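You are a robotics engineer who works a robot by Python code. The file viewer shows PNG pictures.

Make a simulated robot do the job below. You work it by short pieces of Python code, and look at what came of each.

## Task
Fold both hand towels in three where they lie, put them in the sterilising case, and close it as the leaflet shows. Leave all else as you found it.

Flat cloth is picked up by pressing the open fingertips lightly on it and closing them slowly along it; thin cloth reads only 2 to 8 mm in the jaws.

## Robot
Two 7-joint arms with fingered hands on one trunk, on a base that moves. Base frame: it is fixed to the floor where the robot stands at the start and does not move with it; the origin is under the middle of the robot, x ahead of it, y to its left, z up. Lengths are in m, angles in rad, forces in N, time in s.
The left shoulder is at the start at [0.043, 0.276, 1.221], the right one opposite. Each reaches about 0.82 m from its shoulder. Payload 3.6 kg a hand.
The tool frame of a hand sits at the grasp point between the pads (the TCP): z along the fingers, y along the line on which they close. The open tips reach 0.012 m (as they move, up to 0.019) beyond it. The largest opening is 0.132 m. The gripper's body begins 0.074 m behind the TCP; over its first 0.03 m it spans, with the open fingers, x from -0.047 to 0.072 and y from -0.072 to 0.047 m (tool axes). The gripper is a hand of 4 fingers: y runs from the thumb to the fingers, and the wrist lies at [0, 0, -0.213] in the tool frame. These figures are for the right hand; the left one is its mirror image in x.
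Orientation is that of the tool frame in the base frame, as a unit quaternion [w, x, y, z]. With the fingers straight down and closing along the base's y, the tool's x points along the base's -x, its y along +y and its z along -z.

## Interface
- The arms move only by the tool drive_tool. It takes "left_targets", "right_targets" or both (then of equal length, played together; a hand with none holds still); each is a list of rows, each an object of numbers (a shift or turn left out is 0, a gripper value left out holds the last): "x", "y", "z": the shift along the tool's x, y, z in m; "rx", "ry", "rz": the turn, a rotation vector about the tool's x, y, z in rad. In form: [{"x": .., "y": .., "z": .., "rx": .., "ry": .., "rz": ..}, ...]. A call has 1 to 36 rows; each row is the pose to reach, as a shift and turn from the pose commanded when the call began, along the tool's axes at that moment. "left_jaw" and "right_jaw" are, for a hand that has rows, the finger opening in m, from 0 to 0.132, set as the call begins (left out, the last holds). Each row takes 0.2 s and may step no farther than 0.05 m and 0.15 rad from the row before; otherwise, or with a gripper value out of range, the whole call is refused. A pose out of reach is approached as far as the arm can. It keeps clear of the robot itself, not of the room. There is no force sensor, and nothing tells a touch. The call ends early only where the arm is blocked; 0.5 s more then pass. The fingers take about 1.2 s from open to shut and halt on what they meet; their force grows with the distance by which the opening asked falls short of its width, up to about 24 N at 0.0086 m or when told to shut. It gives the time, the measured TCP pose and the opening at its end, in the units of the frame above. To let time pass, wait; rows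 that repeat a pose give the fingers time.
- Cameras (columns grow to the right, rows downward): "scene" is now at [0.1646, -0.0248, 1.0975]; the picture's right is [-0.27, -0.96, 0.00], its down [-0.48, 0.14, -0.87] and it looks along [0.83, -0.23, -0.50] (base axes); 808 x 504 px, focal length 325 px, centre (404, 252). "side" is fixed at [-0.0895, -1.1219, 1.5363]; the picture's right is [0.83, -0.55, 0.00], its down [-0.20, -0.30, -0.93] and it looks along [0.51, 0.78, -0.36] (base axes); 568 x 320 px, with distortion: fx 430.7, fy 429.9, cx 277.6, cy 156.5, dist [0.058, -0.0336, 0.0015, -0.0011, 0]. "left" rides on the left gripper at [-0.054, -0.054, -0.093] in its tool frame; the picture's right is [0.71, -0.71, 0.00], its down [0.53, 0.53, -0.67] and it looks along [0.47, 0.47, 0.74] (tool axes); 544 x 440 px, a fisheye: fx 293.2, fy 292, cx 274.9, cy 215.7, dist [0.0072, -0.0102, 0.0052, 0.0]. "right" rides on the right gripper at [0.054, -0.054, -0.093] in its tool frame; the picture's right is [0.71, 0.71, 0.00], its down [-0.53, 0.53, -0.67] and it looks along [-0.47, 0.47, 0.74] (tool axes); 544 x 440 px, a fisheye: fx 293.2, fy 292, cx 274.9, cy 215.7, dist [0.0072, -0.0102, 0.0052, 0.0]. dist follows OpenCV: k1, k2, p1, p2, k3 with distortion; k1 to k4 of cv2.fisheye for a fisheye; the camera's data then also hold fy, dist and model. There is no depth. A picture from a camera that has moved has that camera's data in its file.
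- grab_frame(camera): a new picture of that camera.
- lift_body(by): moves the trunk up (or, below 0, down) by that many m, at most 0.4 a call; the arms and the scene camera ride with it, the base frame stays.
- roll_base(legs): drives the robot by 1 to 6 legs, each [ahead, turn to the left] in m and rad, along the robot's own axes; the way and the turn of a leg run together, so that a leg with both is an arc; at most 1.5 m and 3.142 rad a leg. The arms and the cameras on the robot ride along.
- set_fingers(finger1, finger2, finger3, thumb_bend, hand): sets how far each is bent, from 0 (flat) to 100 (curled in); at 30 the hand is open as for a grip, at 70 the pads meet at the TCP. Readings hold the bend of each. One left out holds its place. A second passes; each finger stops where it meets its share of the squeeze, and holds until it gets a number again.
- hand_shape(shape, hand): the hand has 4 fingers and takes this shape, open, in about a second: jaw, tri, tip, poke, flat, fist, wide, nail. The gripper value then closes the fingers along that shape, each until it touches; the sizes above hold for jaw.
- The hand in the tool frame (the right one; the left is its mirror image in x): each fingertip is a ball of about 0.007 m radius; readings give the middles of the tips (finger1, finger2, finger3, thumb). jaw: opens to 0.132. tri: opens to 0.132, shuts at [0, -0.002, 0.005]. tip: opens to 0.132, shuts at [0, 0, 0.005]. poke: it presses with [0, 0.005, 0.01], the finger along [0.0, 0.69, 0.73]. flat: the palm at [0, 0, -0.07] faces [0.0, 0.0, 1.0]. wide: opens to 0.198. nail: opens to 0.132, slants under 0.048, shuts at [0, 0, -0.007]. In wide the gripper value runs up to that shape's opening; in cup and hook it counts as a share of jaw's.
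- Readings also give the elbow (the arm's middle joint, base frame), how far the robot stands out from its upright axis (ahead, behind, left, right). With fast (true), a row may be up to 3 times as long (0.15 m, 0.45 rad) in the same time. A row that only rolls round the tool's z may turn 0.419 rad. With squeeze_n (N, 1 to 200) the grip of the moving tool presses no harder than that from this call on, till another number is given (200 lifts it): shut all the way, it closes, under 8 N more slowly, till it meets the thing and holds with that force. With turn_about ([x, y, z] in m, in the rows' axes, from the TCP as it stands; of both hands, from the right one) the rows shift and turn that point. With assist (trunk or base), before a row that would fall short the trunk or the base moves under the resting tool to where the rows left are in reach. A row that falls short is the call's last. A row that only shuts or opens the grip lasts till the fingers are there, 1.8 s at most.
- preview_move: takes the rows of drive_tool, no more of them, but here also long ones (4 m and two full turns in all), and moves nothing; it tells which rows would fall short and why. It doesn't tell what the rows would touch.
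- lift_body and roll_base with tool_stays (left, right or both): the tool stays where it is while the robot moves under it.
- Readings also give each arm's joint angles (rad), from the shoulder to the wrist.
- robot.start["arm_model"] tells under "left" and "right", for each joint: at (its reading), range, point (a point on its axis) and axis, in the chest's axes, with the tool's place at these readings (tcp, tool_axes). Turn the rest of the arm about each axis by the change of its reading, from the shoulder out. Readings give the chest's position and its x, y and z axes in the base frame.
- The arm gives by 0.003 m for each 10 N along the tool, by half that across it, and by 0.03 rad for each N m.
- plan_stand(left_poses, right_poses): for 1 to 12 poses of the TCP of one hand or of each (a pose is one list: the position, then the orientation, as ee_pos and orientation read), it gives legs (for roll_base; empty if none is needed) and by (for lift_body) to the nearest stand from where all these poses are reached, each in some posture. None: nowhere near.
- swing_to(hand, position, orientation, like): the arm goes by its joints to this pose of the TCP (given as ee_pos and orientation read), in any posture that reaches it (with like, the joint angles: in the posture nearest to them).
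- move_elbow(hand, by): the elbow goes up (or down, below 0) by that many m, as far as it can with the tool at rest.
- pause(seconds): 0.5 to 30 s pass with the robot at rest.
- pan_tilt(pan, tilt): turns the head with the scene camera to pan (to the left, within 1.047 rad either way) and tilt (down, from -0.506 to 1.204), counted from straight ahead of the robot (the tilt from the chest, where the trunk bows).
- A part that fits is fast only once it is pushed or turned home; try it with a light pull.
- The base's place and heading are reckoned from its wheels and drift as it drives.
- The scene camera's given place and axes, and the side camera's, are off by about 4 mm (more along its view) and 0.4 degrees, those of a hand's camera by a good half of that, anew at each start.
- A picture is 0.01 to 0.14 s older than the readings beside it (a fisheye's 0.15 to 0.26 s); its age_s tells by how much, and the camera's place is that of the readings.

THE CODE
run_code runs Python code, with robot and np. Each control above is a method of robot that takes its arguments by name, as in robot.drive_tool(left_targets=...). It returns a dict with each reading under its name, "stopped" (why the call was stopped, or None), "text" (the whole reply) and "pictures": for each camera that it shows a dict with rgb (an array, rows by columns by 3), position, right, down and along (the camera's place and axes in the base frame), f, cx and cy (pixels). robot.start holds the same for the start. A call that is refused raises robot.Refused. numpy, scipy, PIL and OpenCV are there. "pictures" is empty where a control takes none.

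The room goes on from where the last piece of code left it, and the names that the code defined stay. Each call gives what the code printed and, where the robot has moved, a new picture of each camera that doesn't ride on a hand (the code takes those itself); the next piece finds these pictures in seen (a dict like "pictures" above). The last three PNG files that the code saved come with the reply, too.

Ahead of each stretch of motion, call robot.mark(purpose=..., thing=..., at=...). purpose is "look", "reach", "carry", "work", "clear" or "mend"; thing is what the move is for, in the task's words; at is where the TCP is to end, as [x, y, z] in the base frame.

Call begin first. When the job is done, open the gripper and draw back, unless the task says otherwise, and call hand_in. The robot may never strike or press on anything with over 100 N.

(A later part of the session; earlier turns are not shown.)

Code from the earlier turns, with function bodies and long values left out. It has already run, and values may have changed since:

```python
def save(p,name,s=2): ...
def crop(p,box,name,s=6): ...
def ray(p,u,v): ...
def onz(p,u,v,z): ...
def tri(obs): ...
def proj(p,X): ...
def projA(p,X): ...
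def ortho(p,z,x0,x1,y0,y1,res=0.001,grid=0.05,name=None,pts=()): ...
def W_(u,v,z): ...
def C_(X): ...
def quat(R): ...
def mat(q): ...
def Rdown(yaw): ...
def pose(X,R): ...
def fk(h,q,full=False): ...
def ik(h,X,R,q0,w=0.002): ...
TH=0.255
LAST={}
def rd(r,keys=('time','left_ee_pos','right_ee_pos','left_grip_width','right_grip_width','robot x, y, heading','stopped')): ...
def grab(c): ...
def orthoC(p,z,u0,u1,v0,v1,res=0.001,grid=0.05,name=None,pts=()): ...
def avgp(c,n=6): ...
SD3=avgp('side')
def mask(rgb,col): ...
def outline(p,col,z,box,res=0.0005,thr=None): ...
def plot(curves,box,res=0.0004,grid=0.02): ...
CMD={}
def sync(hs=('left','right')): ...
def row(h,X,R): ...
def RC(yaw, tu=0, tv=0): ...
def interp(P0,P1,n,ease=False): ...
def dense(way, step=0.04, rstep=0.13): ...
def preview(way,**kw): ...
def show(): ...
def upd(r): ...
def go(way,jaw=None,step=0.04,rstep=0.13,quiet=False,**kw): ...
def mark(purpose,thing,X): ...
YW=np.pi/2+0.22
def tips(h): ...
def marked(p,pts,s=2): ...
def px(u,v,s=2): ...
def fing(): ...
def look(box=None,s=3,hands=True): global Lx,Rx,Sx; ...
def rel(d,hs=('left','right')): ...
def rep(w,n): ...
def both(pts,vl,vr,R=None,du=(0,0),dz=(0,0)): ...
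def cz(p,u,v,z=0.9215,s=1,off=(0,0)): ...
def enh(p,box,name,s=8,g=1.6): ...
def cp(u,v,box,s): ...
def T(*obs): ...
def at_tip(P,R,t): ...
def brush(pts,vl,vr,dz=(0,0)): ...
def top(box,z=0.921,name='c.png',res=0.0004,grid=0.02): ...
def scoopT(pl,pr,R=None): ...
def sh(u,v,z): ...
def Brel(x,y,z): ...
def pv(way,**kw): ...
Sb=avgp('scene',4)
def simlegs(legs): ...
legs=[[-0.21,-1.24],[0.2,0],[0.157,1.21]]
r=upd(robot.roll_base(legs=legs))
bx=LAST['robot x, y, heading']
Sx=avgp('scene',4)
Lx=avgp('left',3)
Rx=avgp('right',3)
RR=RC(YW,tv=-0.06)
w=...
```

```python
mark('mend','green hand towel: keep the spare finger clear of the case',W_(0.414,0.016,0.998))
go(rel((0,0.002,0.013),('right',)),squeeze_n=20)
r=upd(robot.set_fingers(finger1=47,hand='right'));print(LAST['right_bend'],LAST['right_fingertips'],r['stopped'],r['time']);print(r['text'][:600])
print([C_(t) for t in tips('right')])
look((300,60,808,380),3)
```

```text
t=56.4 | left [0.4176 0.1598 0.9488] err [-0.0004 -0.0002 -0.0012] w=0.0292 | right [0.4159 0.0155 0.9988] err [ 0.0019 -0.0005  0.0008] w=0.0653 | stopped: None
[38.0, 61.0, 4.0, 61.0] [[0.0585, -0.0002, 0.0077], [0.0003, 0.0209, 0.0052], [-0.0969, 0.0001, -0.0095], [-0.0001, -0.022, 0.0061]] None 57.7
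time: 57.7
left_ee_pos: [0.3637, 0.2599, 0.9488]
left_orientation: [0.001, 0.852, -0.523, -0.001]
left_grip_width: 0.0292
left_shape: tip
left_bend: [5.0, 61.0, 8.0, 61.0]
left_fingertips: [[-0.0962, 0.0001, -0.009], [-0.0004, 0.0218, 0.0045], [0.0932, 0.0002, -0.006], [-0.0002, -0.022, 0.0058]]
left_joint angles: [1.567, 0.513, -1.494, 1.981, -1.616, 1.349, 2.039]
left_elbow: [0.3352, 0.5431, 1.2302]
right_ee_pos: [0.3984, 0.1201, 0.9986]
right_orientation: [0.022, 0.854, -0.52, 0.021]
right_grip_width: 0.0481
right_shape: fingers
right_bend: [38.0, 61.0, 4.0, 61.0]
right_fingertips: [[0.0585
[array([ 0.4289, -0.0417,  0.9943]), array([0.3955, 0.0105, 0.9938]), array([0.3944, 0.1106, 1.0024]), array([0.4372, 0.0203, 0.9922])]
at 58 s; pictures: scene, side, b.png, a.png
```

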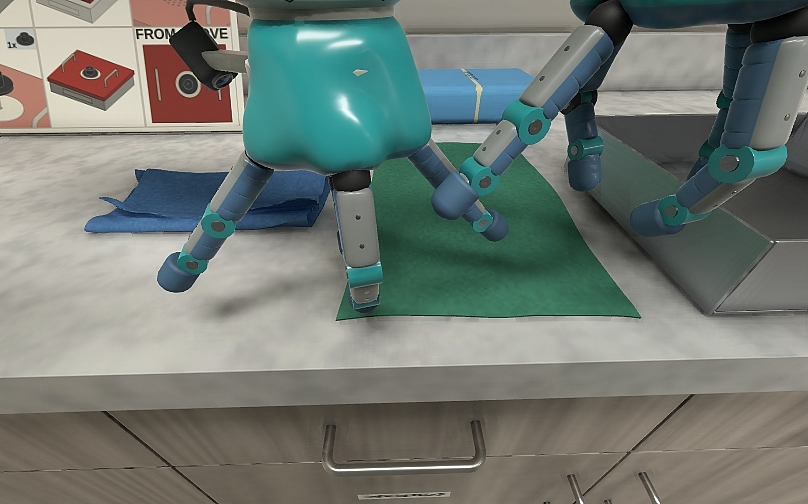

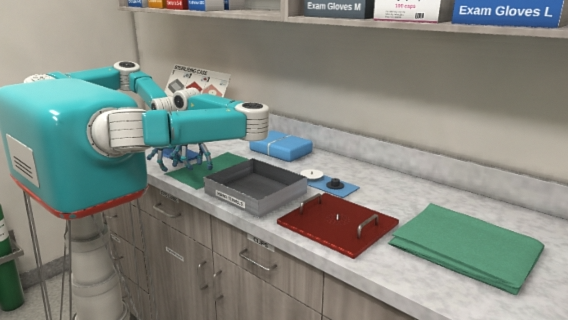

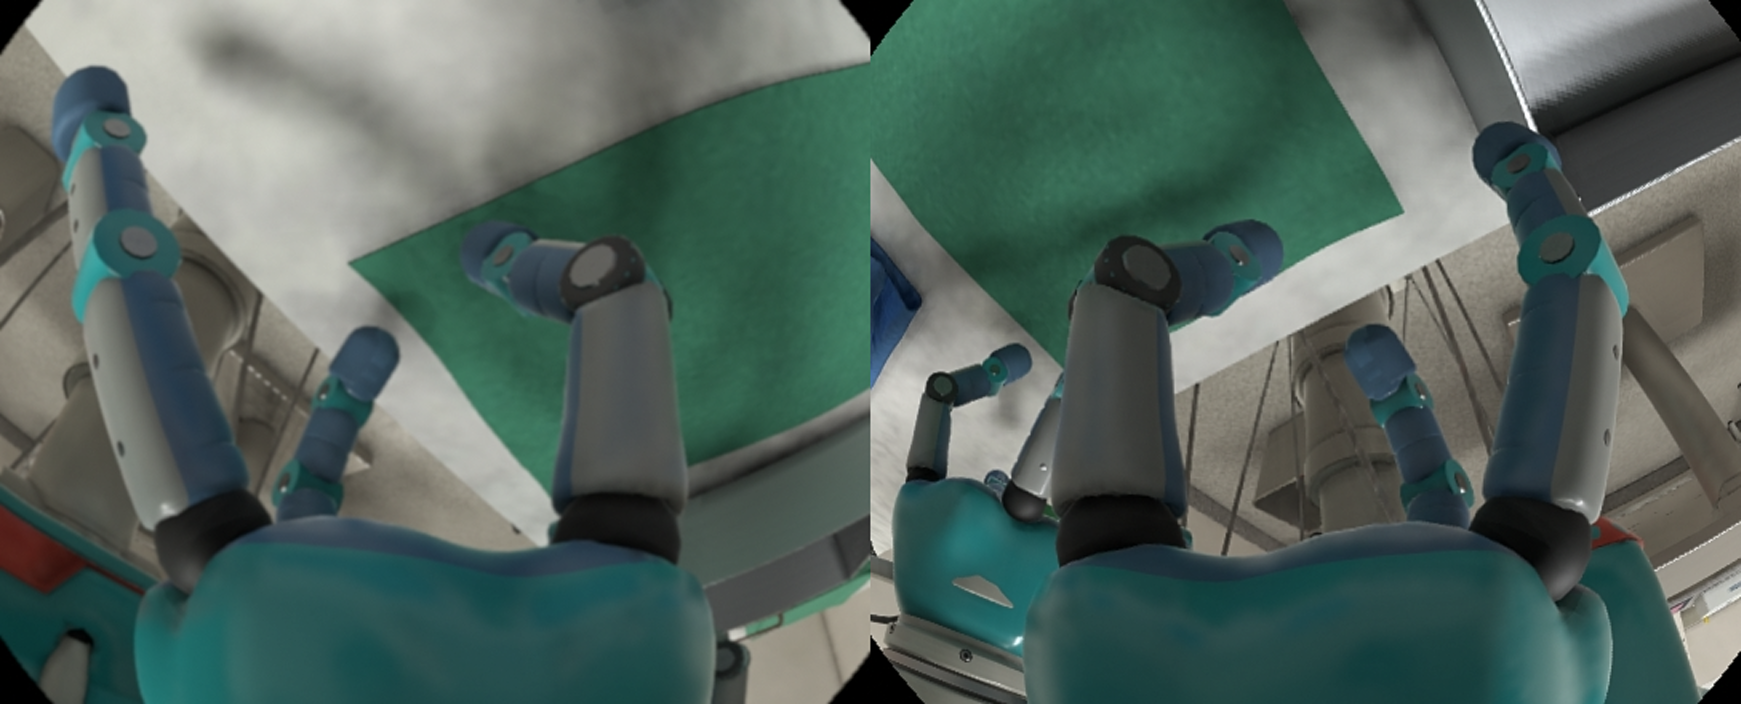

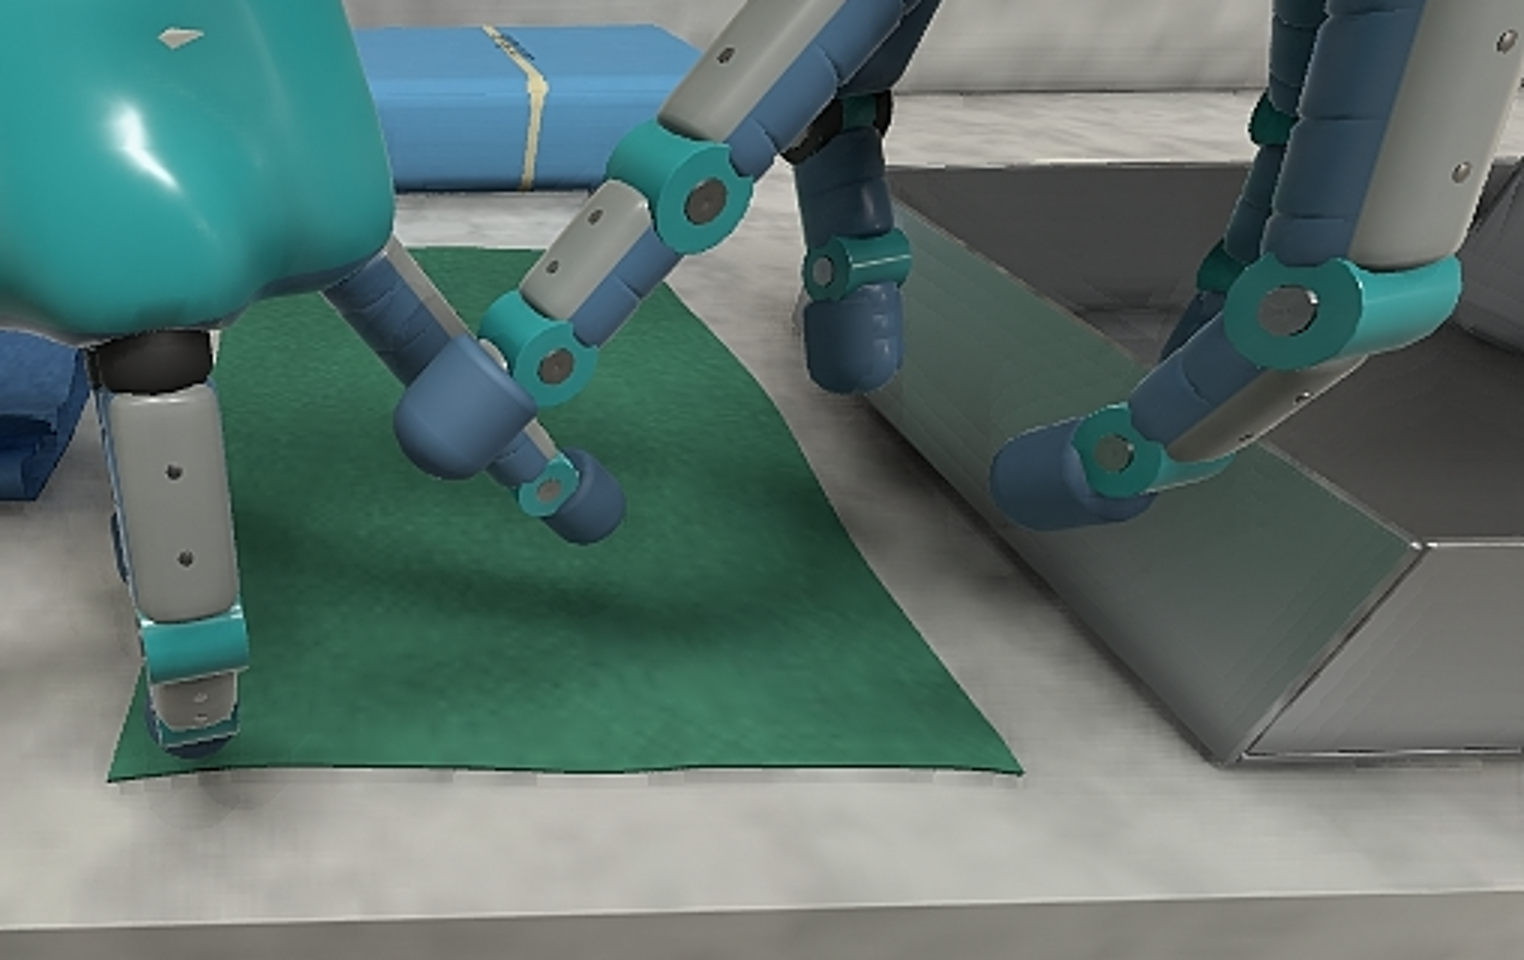

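```python
def intool(h,p,u,v,axis,val):
    X=np.array(LAST[h+'_ee_pos']);R=mat(LAST[h+'_orientation'])
    o=R.T@(p['position']-X);d=R.T@ray(p,u,v);return o+d*(val-o[axis])/d[axis]
print('knuckle',intool('right',Rx,*px(1557-870.4,247,1.6),1,-0.007),'dist joint',intool('right',Rx,*px(1520-870.4,162,1.6),1,-0.006))
print('knuckle back',intool('right',Rx,*px(1627-870.4,300,1.6),1,0.0))
print('wall bottom',cz(Rx,1412-870.4,0,0.92,1.6),cz(Rx,1475-870.4,122,0.92,1.6))
for z in (0.975,0.98,0.985,0.99):print('rim',z,cz(Rx,1479-870.4,0,z,1.6),cz(Rx,1530-870.4,125,z,1.6),cz(Rx,1600-870.4,213,z,1.6),cz(Rx,1730-870.4,143,z,1.6))
print('NR',cz(Rx,1404-870.4,212,0.921,1.6),'NL',cz(Lx,348,262,0.921,1.6))
```

```text
knuckle [ 0.0593 -0.007  -0.0418] dist joint [ 0.0646 -0.006  -0.0143]
knuckle back [ 0.0635  0.     -0.0513]
wall bottom [ 0.4625 -0.063   0.92  ] [ 0.4086 -0.0628  0.92  ]
rim 0.975 [ 0.4604 -0.0657  0.975 ] [ 0.4225 -0.0646  0.975 ] [ 0.3834 -0.0789  0.975 ] [ 0.384  -0.1437  0.975 ]
rim 0.98 [ 0.4612 -0.0639  0.98  ] [ 0.4248 -0.0628  0.98  ] [ 0.3873 -0.0765  0.98  ] [ 0.388  -0.1386  0.98  ]
rim 0.985 [ 0.462 -0.062  0.985] [ 0.4272 -0.061   0.985 ] [ 0.3913 -0.0741  0.985 ] [ 0.3919 -0.1336  0.985 ]
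rim 0.99 [ 0.4627 -0.0602  0.99  ] [ 0.4295 -0.0592  0.99  ] [ 0.3952 -0.0717  0.99  ] [ 0.3958 -0.1285  0.99  ]
NR [ 0.3883 -0.0195  0.921 ] NL [0.3963 0.1786 0.921 ]
at 58 s; pictures: none, as the robot has not moved
```

```python
sync()
RR=RC(YW,tv=-0.07)
mark('reach','green hand towel, near corners',W_(0.4225,0.162,0.933))
go({'left':[(W_(0.421,0.162,0.945),RC(YW)),(W_(0.4225,0.162,0.941),RC(YW)),(W_(0.4225,0.162,0.937),RC(YW)),(W_(0.4225,0.162,0.9305),RC(YW))],
    'right':[(W_(0.4155,0.016,0.975),RR),(W_(0.4155,0.015,0.952),RR),(W_(0.4155,0.015,0.938),RR),(W_(0.4155,0.015,0.9305),RR)]})
fing();print([C_(t) for t in tips('right')],C_(tips('left')[1]))
look((250,100,808,380),3)
```

```text
t=58.9 | left [0.4253 0.163  0.9336] err [0.0028 0.001  0.0031] w=0.0298 | right [0.4147 0.0147 0.9331] err [-0.0008 -0.0003  0.0026] w=0.0352 | stopped: None
   left [5.0, 61.0, 8.0, 61.0] [-0.0001  0.0204  0.0047 -0.0005 -0.0217  0.0048] tipz [0.9423 0.9289 0.9399 0.9288] rot [-0.0028  0.      0.0091]
   right [47.0, 61.0, 4.0, 61.0] [ 0.0003  0.0209  0.0052  0.0001 -0.0205  0.0051] tipz [0.9314 0.9282 0.9361 0.9277] rot [ 0.0021 -0.0017 -0.0008]
[array([ 0.4248, -0.0292,  0.9314]), array([0.3944, 0.0095, 0.9282]), array([0.3935, 0.1097, 0.9361]), array([0.4347, 0.0187, 0.9277])] [0.4054 0.1584 0.9289]
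at 59 s; pictures: scene, side, b.png, a.png
```

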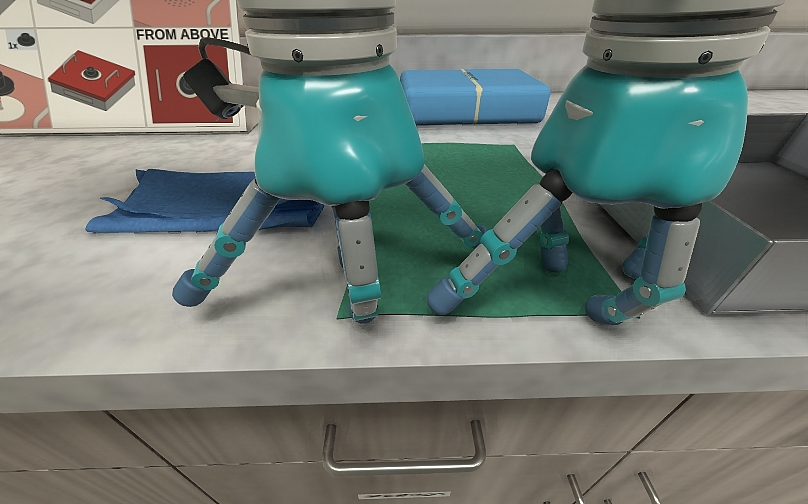

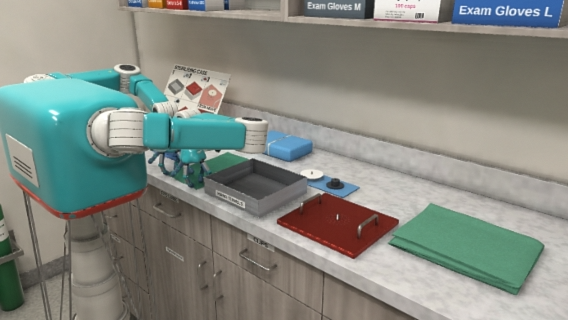

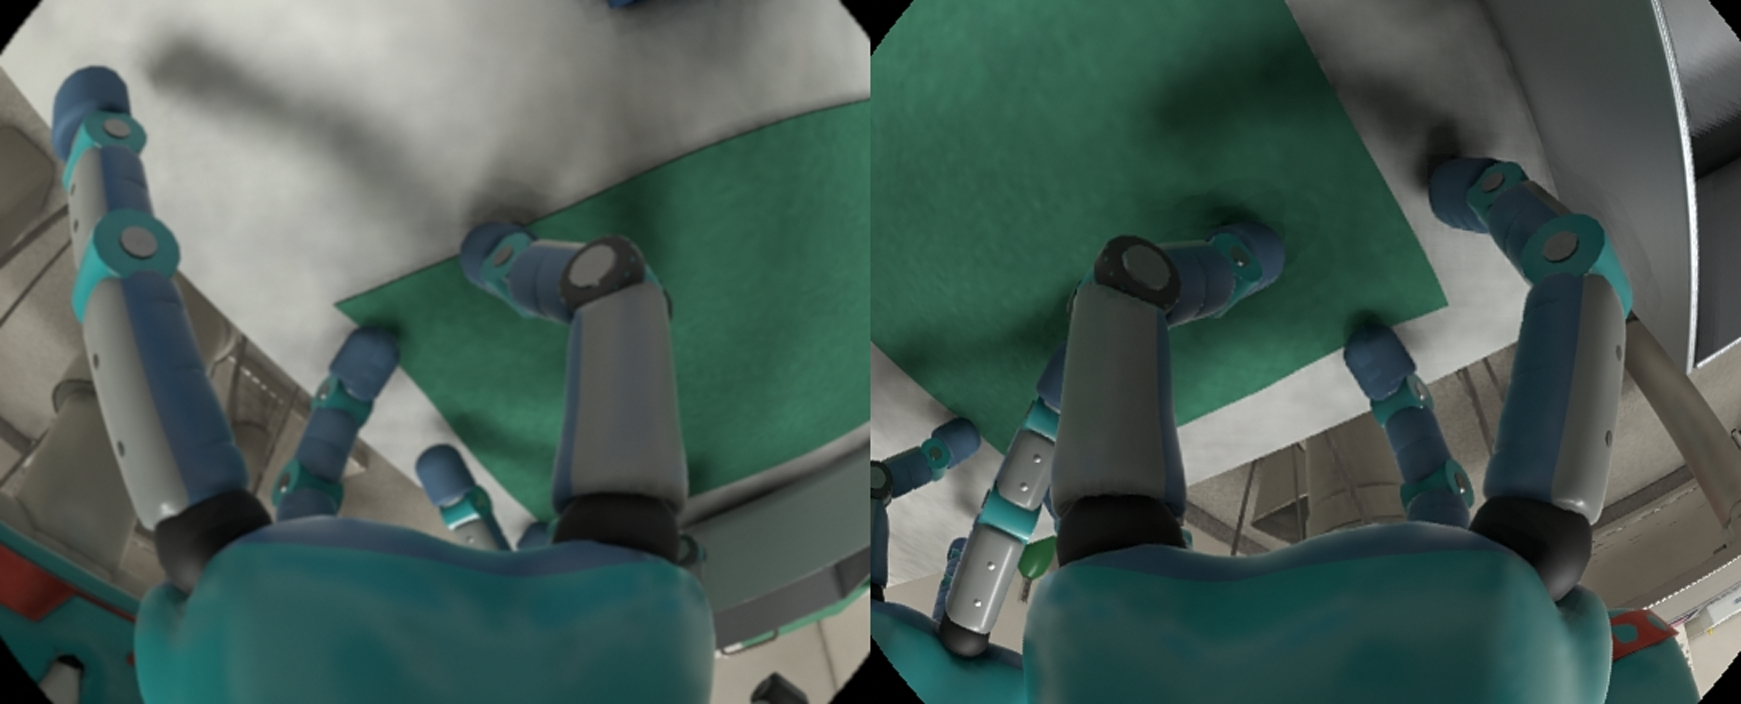

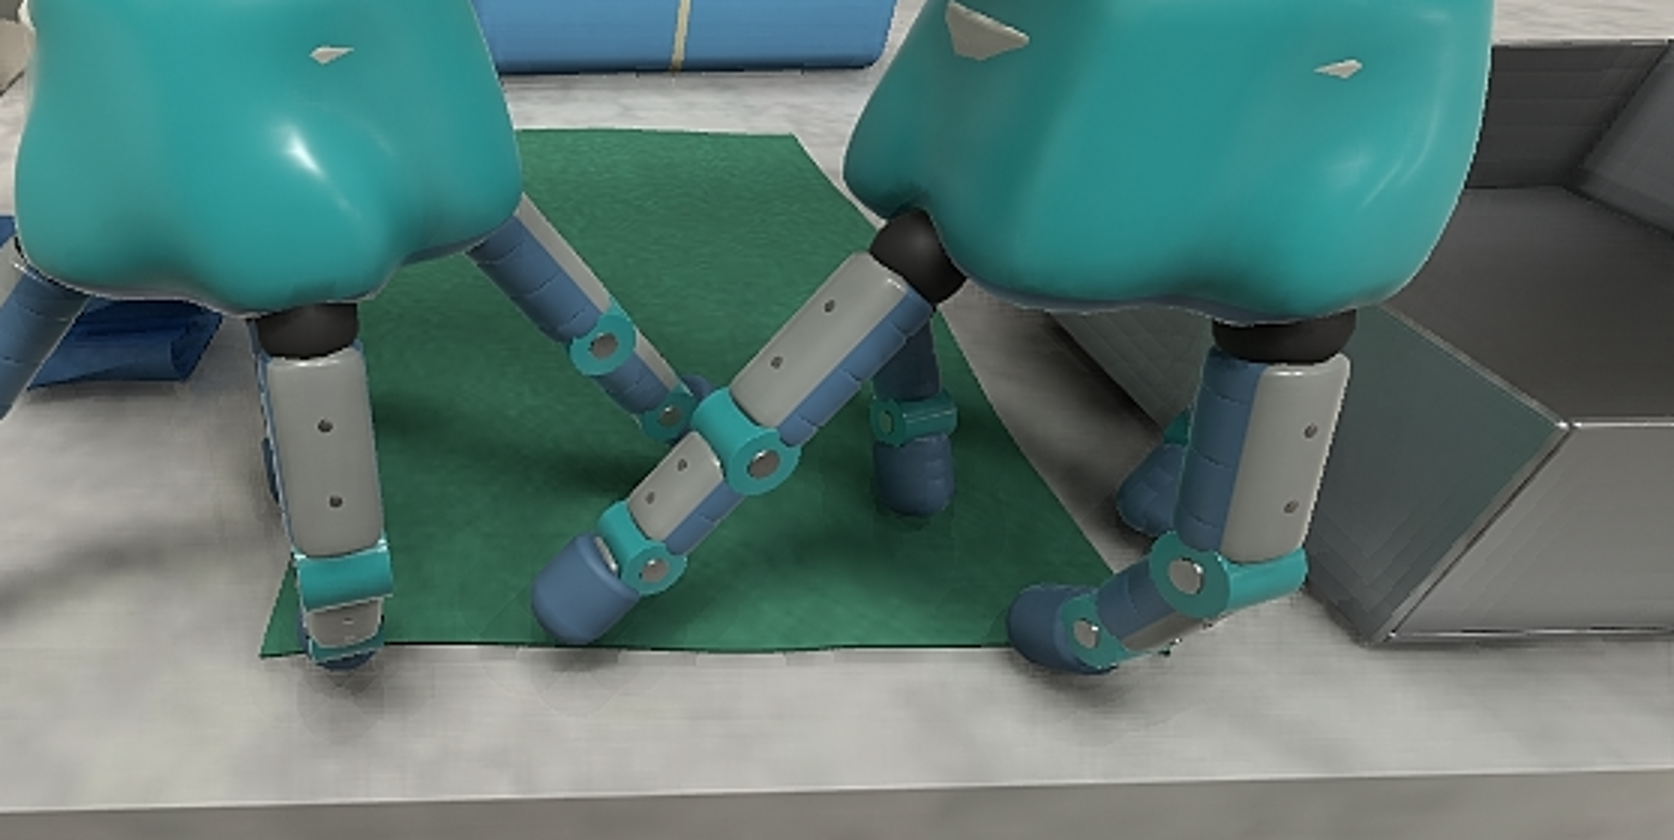

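```python
mark('work','green hand towel: pinch the near corners',W_(0.4225,0.162,0.934))
r=upd(robot.set_fingers(finger2=73,thumb_bend=73,hand='right'));print(LAST['right_bend'],LAST['right_fingertips'])
go(rep(rel((0,0,0.0005),('left',)),4),jaw=0.0,squeeze_n=7.5)
fing();look((250,100,808,380),3)
```

```text
[47.0, 69.0, 4.0, 70.0] [[0.0448, -0.0004, 0.0047], [-0.0006, 0.0083, 0.0043], [-0.0969, 0.0001, -0.0095], [0.0, -0.0048, 0.0042]]
t=61.5 | left [0.4215 0.1622 0.9327] err [-0.001   0.0002  0.0017] w=0.0000 | right [0.4141 0.0148 0.9329] err [-0.0014 -0.0002  0.0024] w=0.0303 | stopped: None
   left [5.0, 70.0, 8.0, 70.0] [-0.0004  0.007   0.0061 -0.0006 -0.0083  0.0067] tipz [0.9413 0.9266 0.9391 0.926 ] rot [-0.0042  0.0015  0.0091]
   right [47.0, 70.0, 4.0, 70.0] [-0.0006  0.0083  0.0043  0.     -0.0048  0.0042] tipz [0.9311 0.9287 0.9362 0.9286] rot [0.0035 0.0026 0.0008]
at 62 s; pictures: scene, side, b.png, a.png
```

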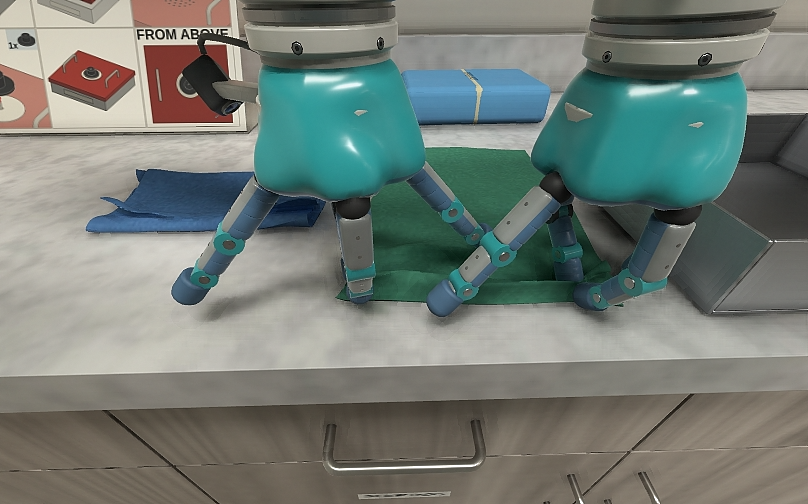

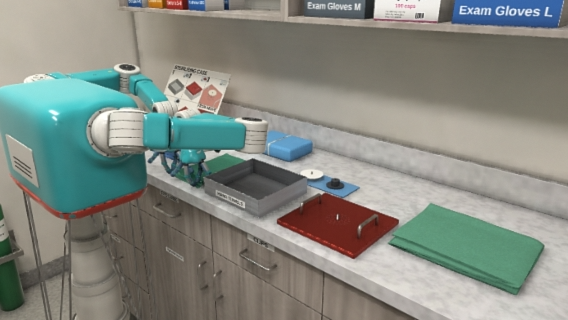

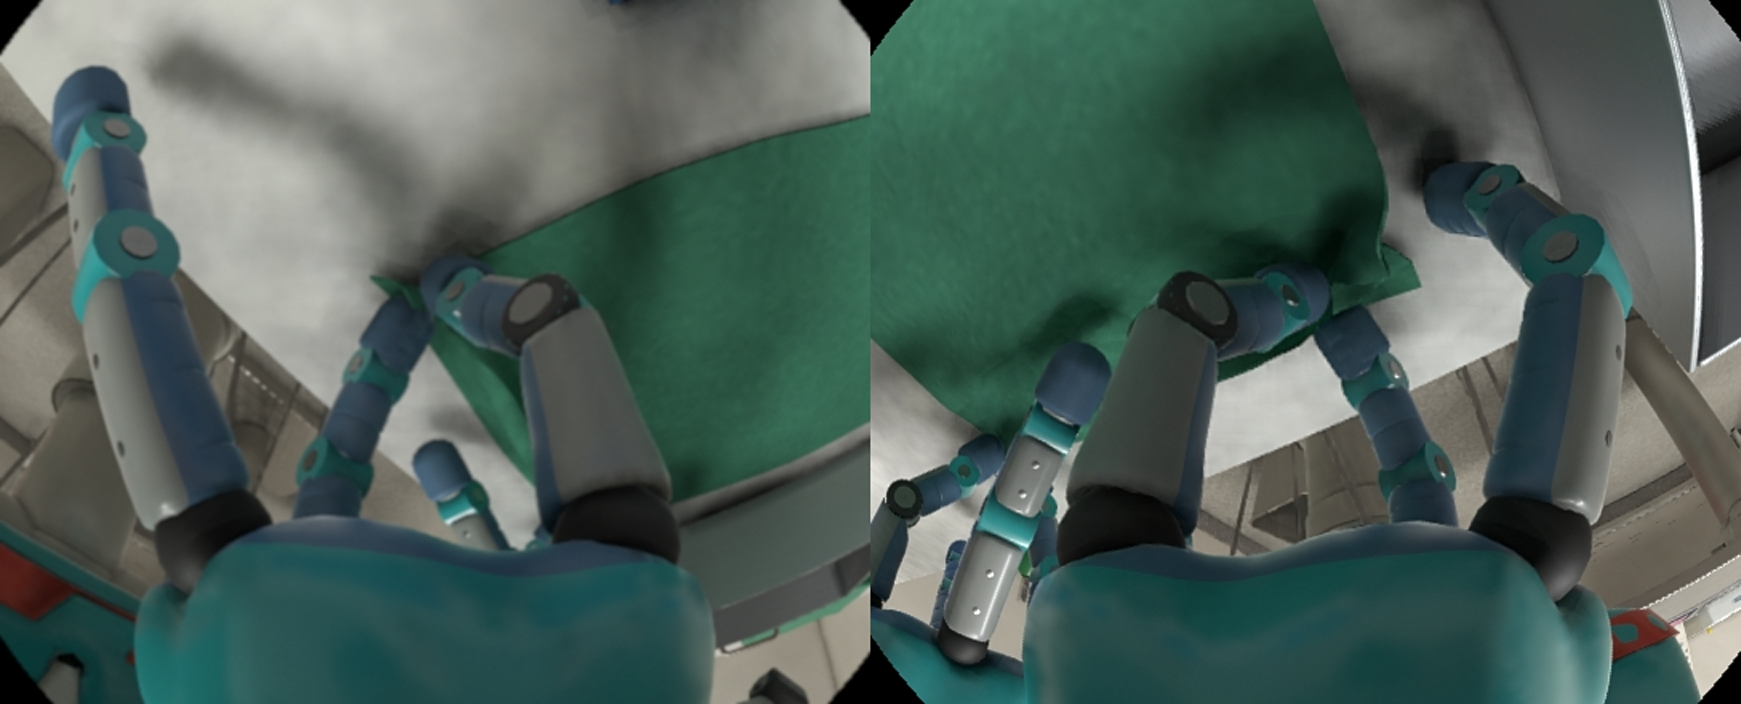

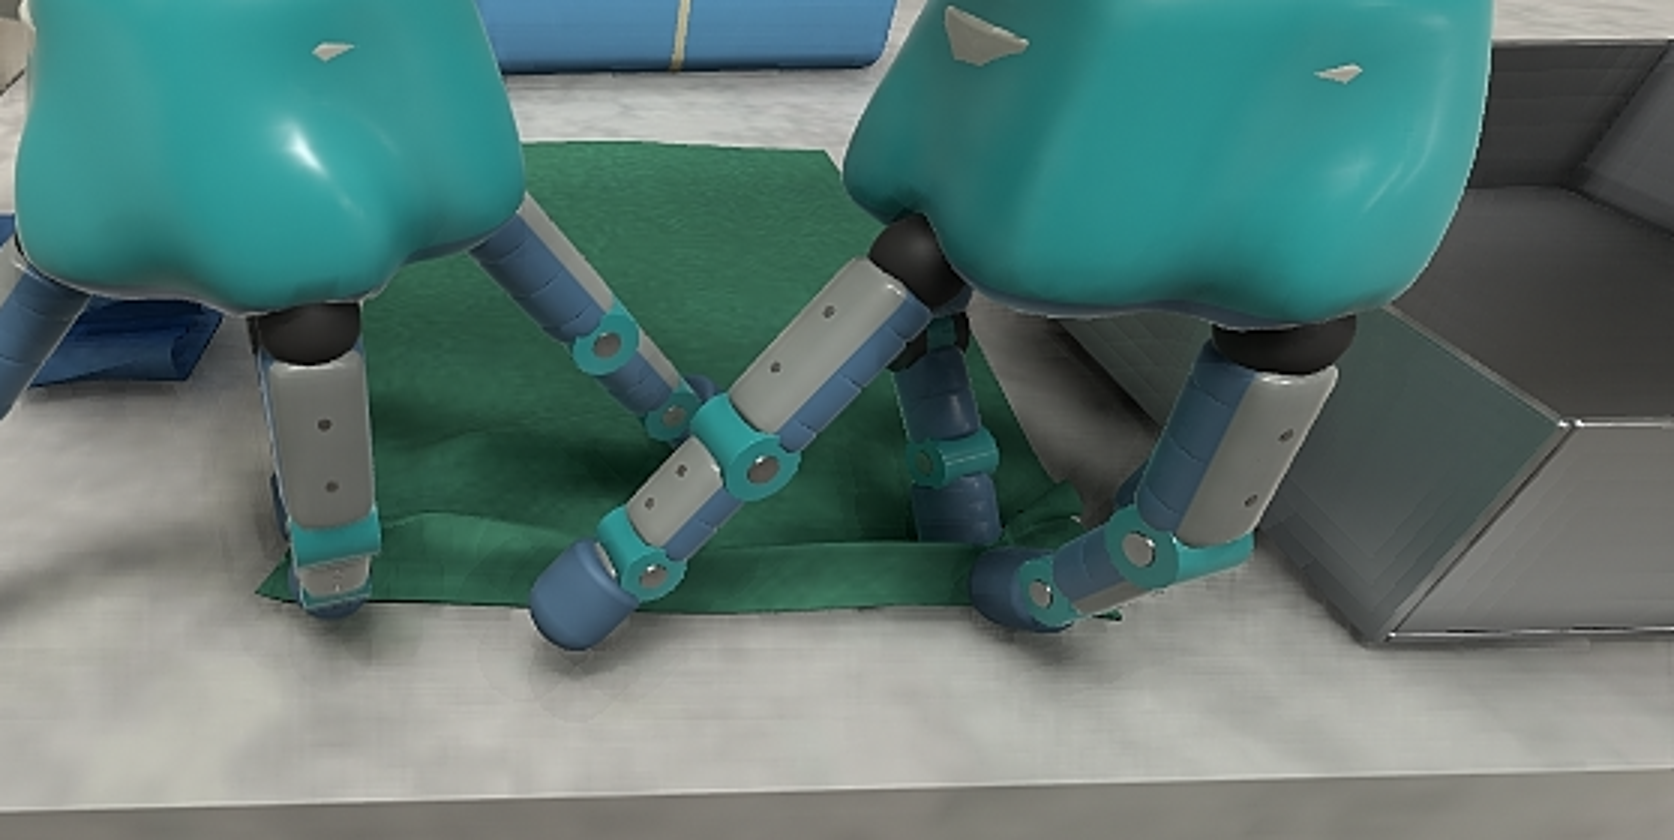

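```python
mark('work','green hand towel: fold the near third over',W_(0.54,0.156,0.945))
upd(robot.set_fingers(finger1=0,finger2=73,thumb_bend=73,hand='left'));print(LAST['left_bend'],LAST['left_fingertips'])
arc=[(0.002,0.942),(0.010,0.958),(0.024,0.971),(0.042,0.979),(0.062,0.98),(0.079,0.975)]
w={'left':[(W_(0.4215+u,0.162-0.005*(i+1)/6,z),RC(YW)) for i,(u,z) in enumerate(arc)],'right':[(W_(0.4155+u,0.015-0.005*(i+1)/6,z),RR) for i,(u,z) in enumerate(arc)]}
go(w)
fing();look((250,60,808,340),3)
```

```text
[5.0, 69.0, 10.0, 70.0] [[-0.0962, 0.0001, -0.009], [0.0, 0.0077, 0.0058], [0.0917, 0.0, -0.0043], [0.0001, -0.0064, 0.0053]]
t=65.2 | left [0.5006 0.159  0.9748] err [ 0.0001  0.002  -0.0002] w=0.0822 | right [0.4937 0.0092 0.9753] err [-0.0008 -0.0008  0.0003] w=0.0303 | stopped: None
   left [5.0, 69.0, 10.0, 70.0] [ 0.      0.0077  0.0058  0.0001 -0.0064  0.0053] tipz [0.9837 0.969  0.9792 0.9695] rot [-0.0014  0.0014  0.0091]
   right [47.0, 69.0, 4.0, 70.0] [-0.0006  0.0083  0.0043  0.     -0.0048  0.0042] tipz [0.9735 0.9711 0.9784 0.9711] rot [ 0.0035 -0.0031 -0.0007]
at 65 s; pictures: scene, side, b.png, a.png
```

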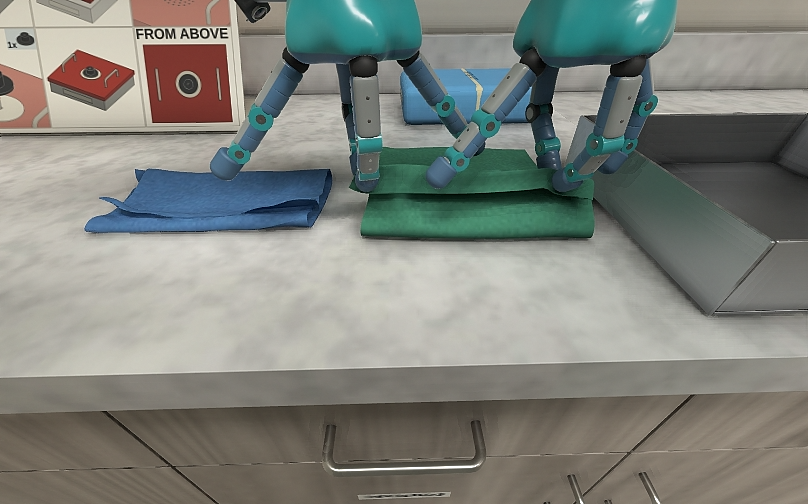

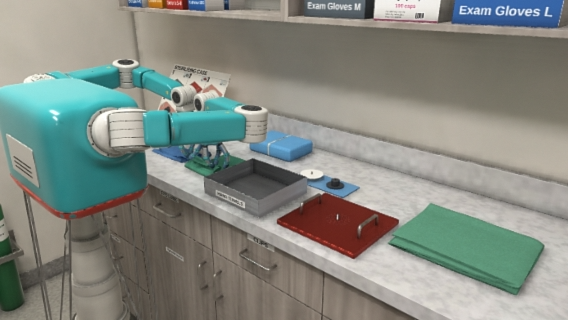

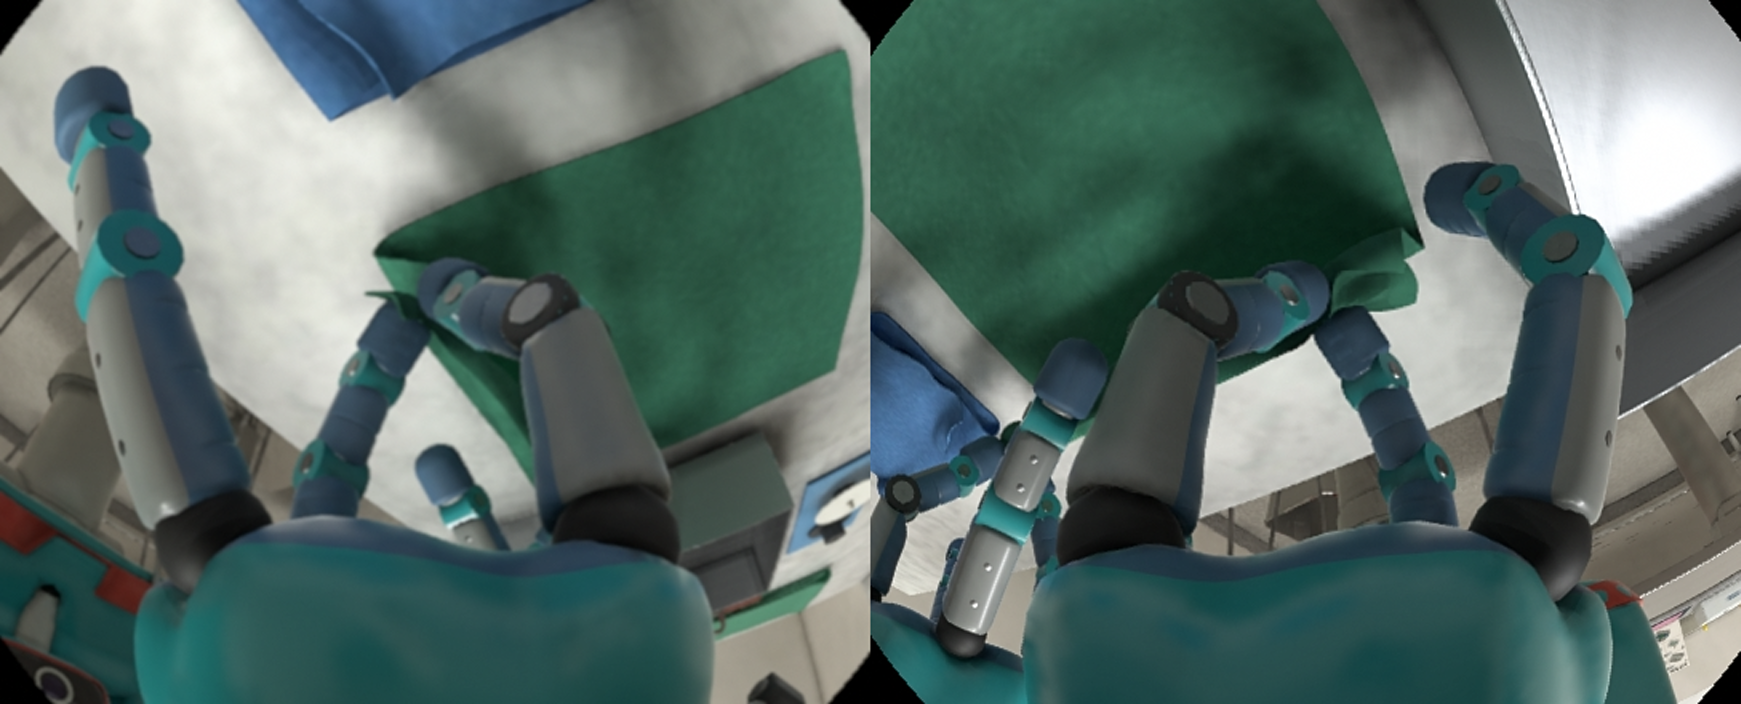

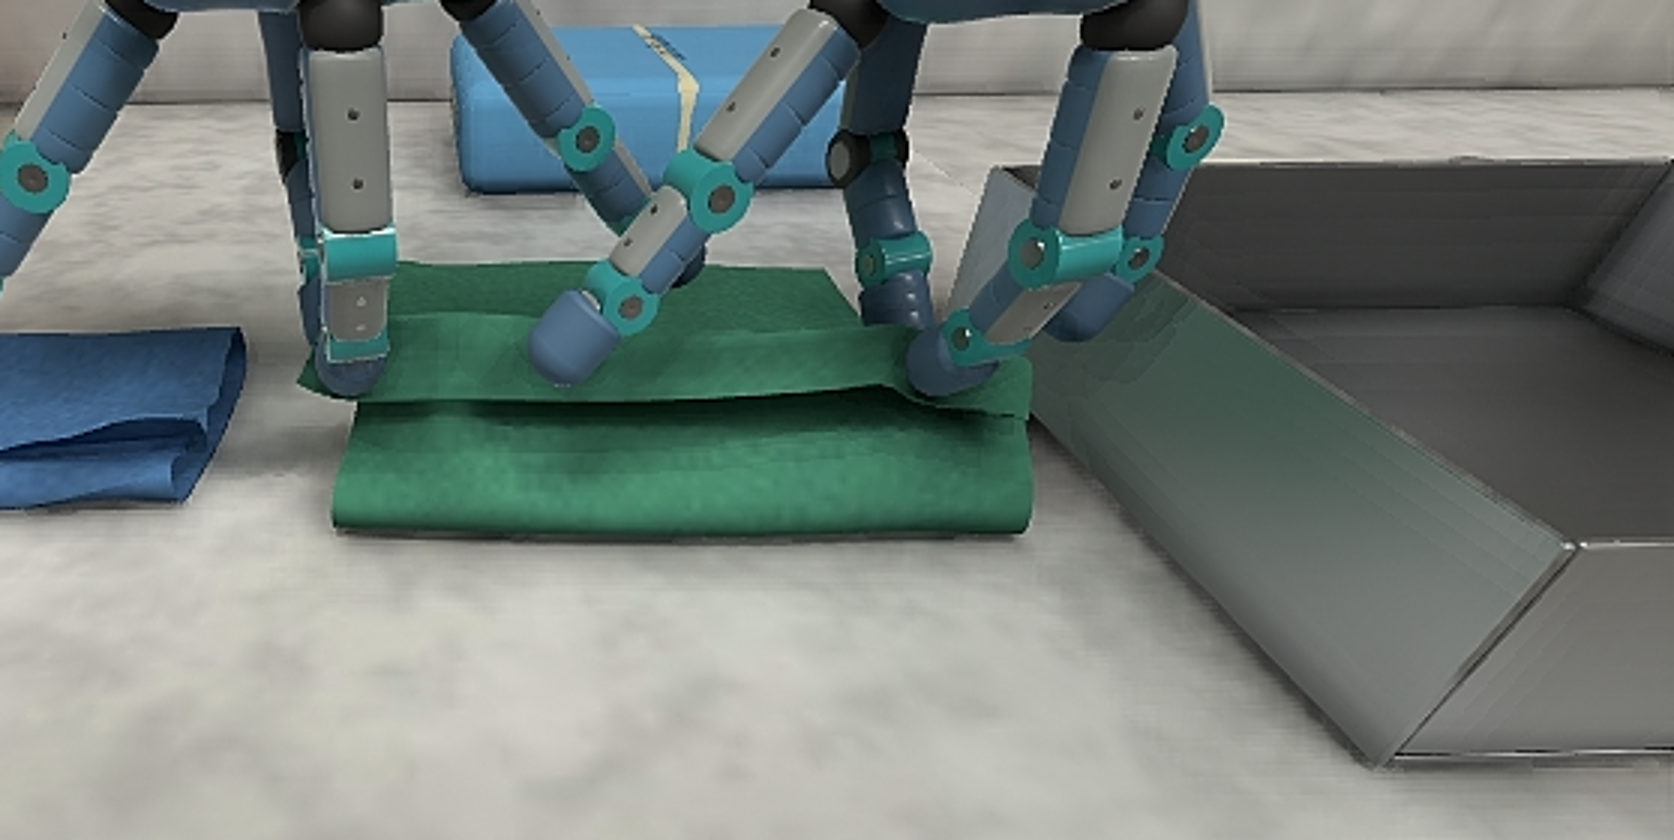

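```python
def RL(tu): return RC(YW,tu=tu,tv=0.09)
def RRt(tu): return RC(YW,tu=tu,tv=-0.07)
arc=[(0.094,0.968,0.05),(0.108,0.957,0.11),(0.119,0.946,0.17)]
go({'left':[(W_(0.4215+u,0.155,z),RC(YW,tu=t,tv=0.09*t/0.17)) for u,z,t in arc],'right':[(W_(0.4155+u,0.010,z),RRt(t)) for u,z,t in arc]})
fing();look((250,100,700,280),4)
top((0.44,0.72,-0.08,0.22),z=0.925)
```

```text
t=66.4 | left [0.5428 0.1561 0.948 ] err [0.0023 0.0011 0.002 ] w=0.0822 | right [0.5334 0.0094 0.9474] err [-0.0011 -0.0006  0.0014] w=0.0303 | stopped: None
   left [5.0, 69.0, 10.0, 70.0] [ 0.      0.0077  0.0058  0.0001 -0.0064  0.0053] tipz [0.9618 0.9409 0.9475 0.944 ] rot [ 0.0033 -0.0047  0.0025]
   right [47.0, 69.0, 4.0, 70.0] [-0.0006  0.0083  0.0043  0.     -0.0048  0.0042] tipz [0.9475 0.9418 0.9467 0.944 ] rot [ 0.0016 -0.0046  0.0002]
at 66 s; pictures: scene, side, b.png, a.png, c.png
```

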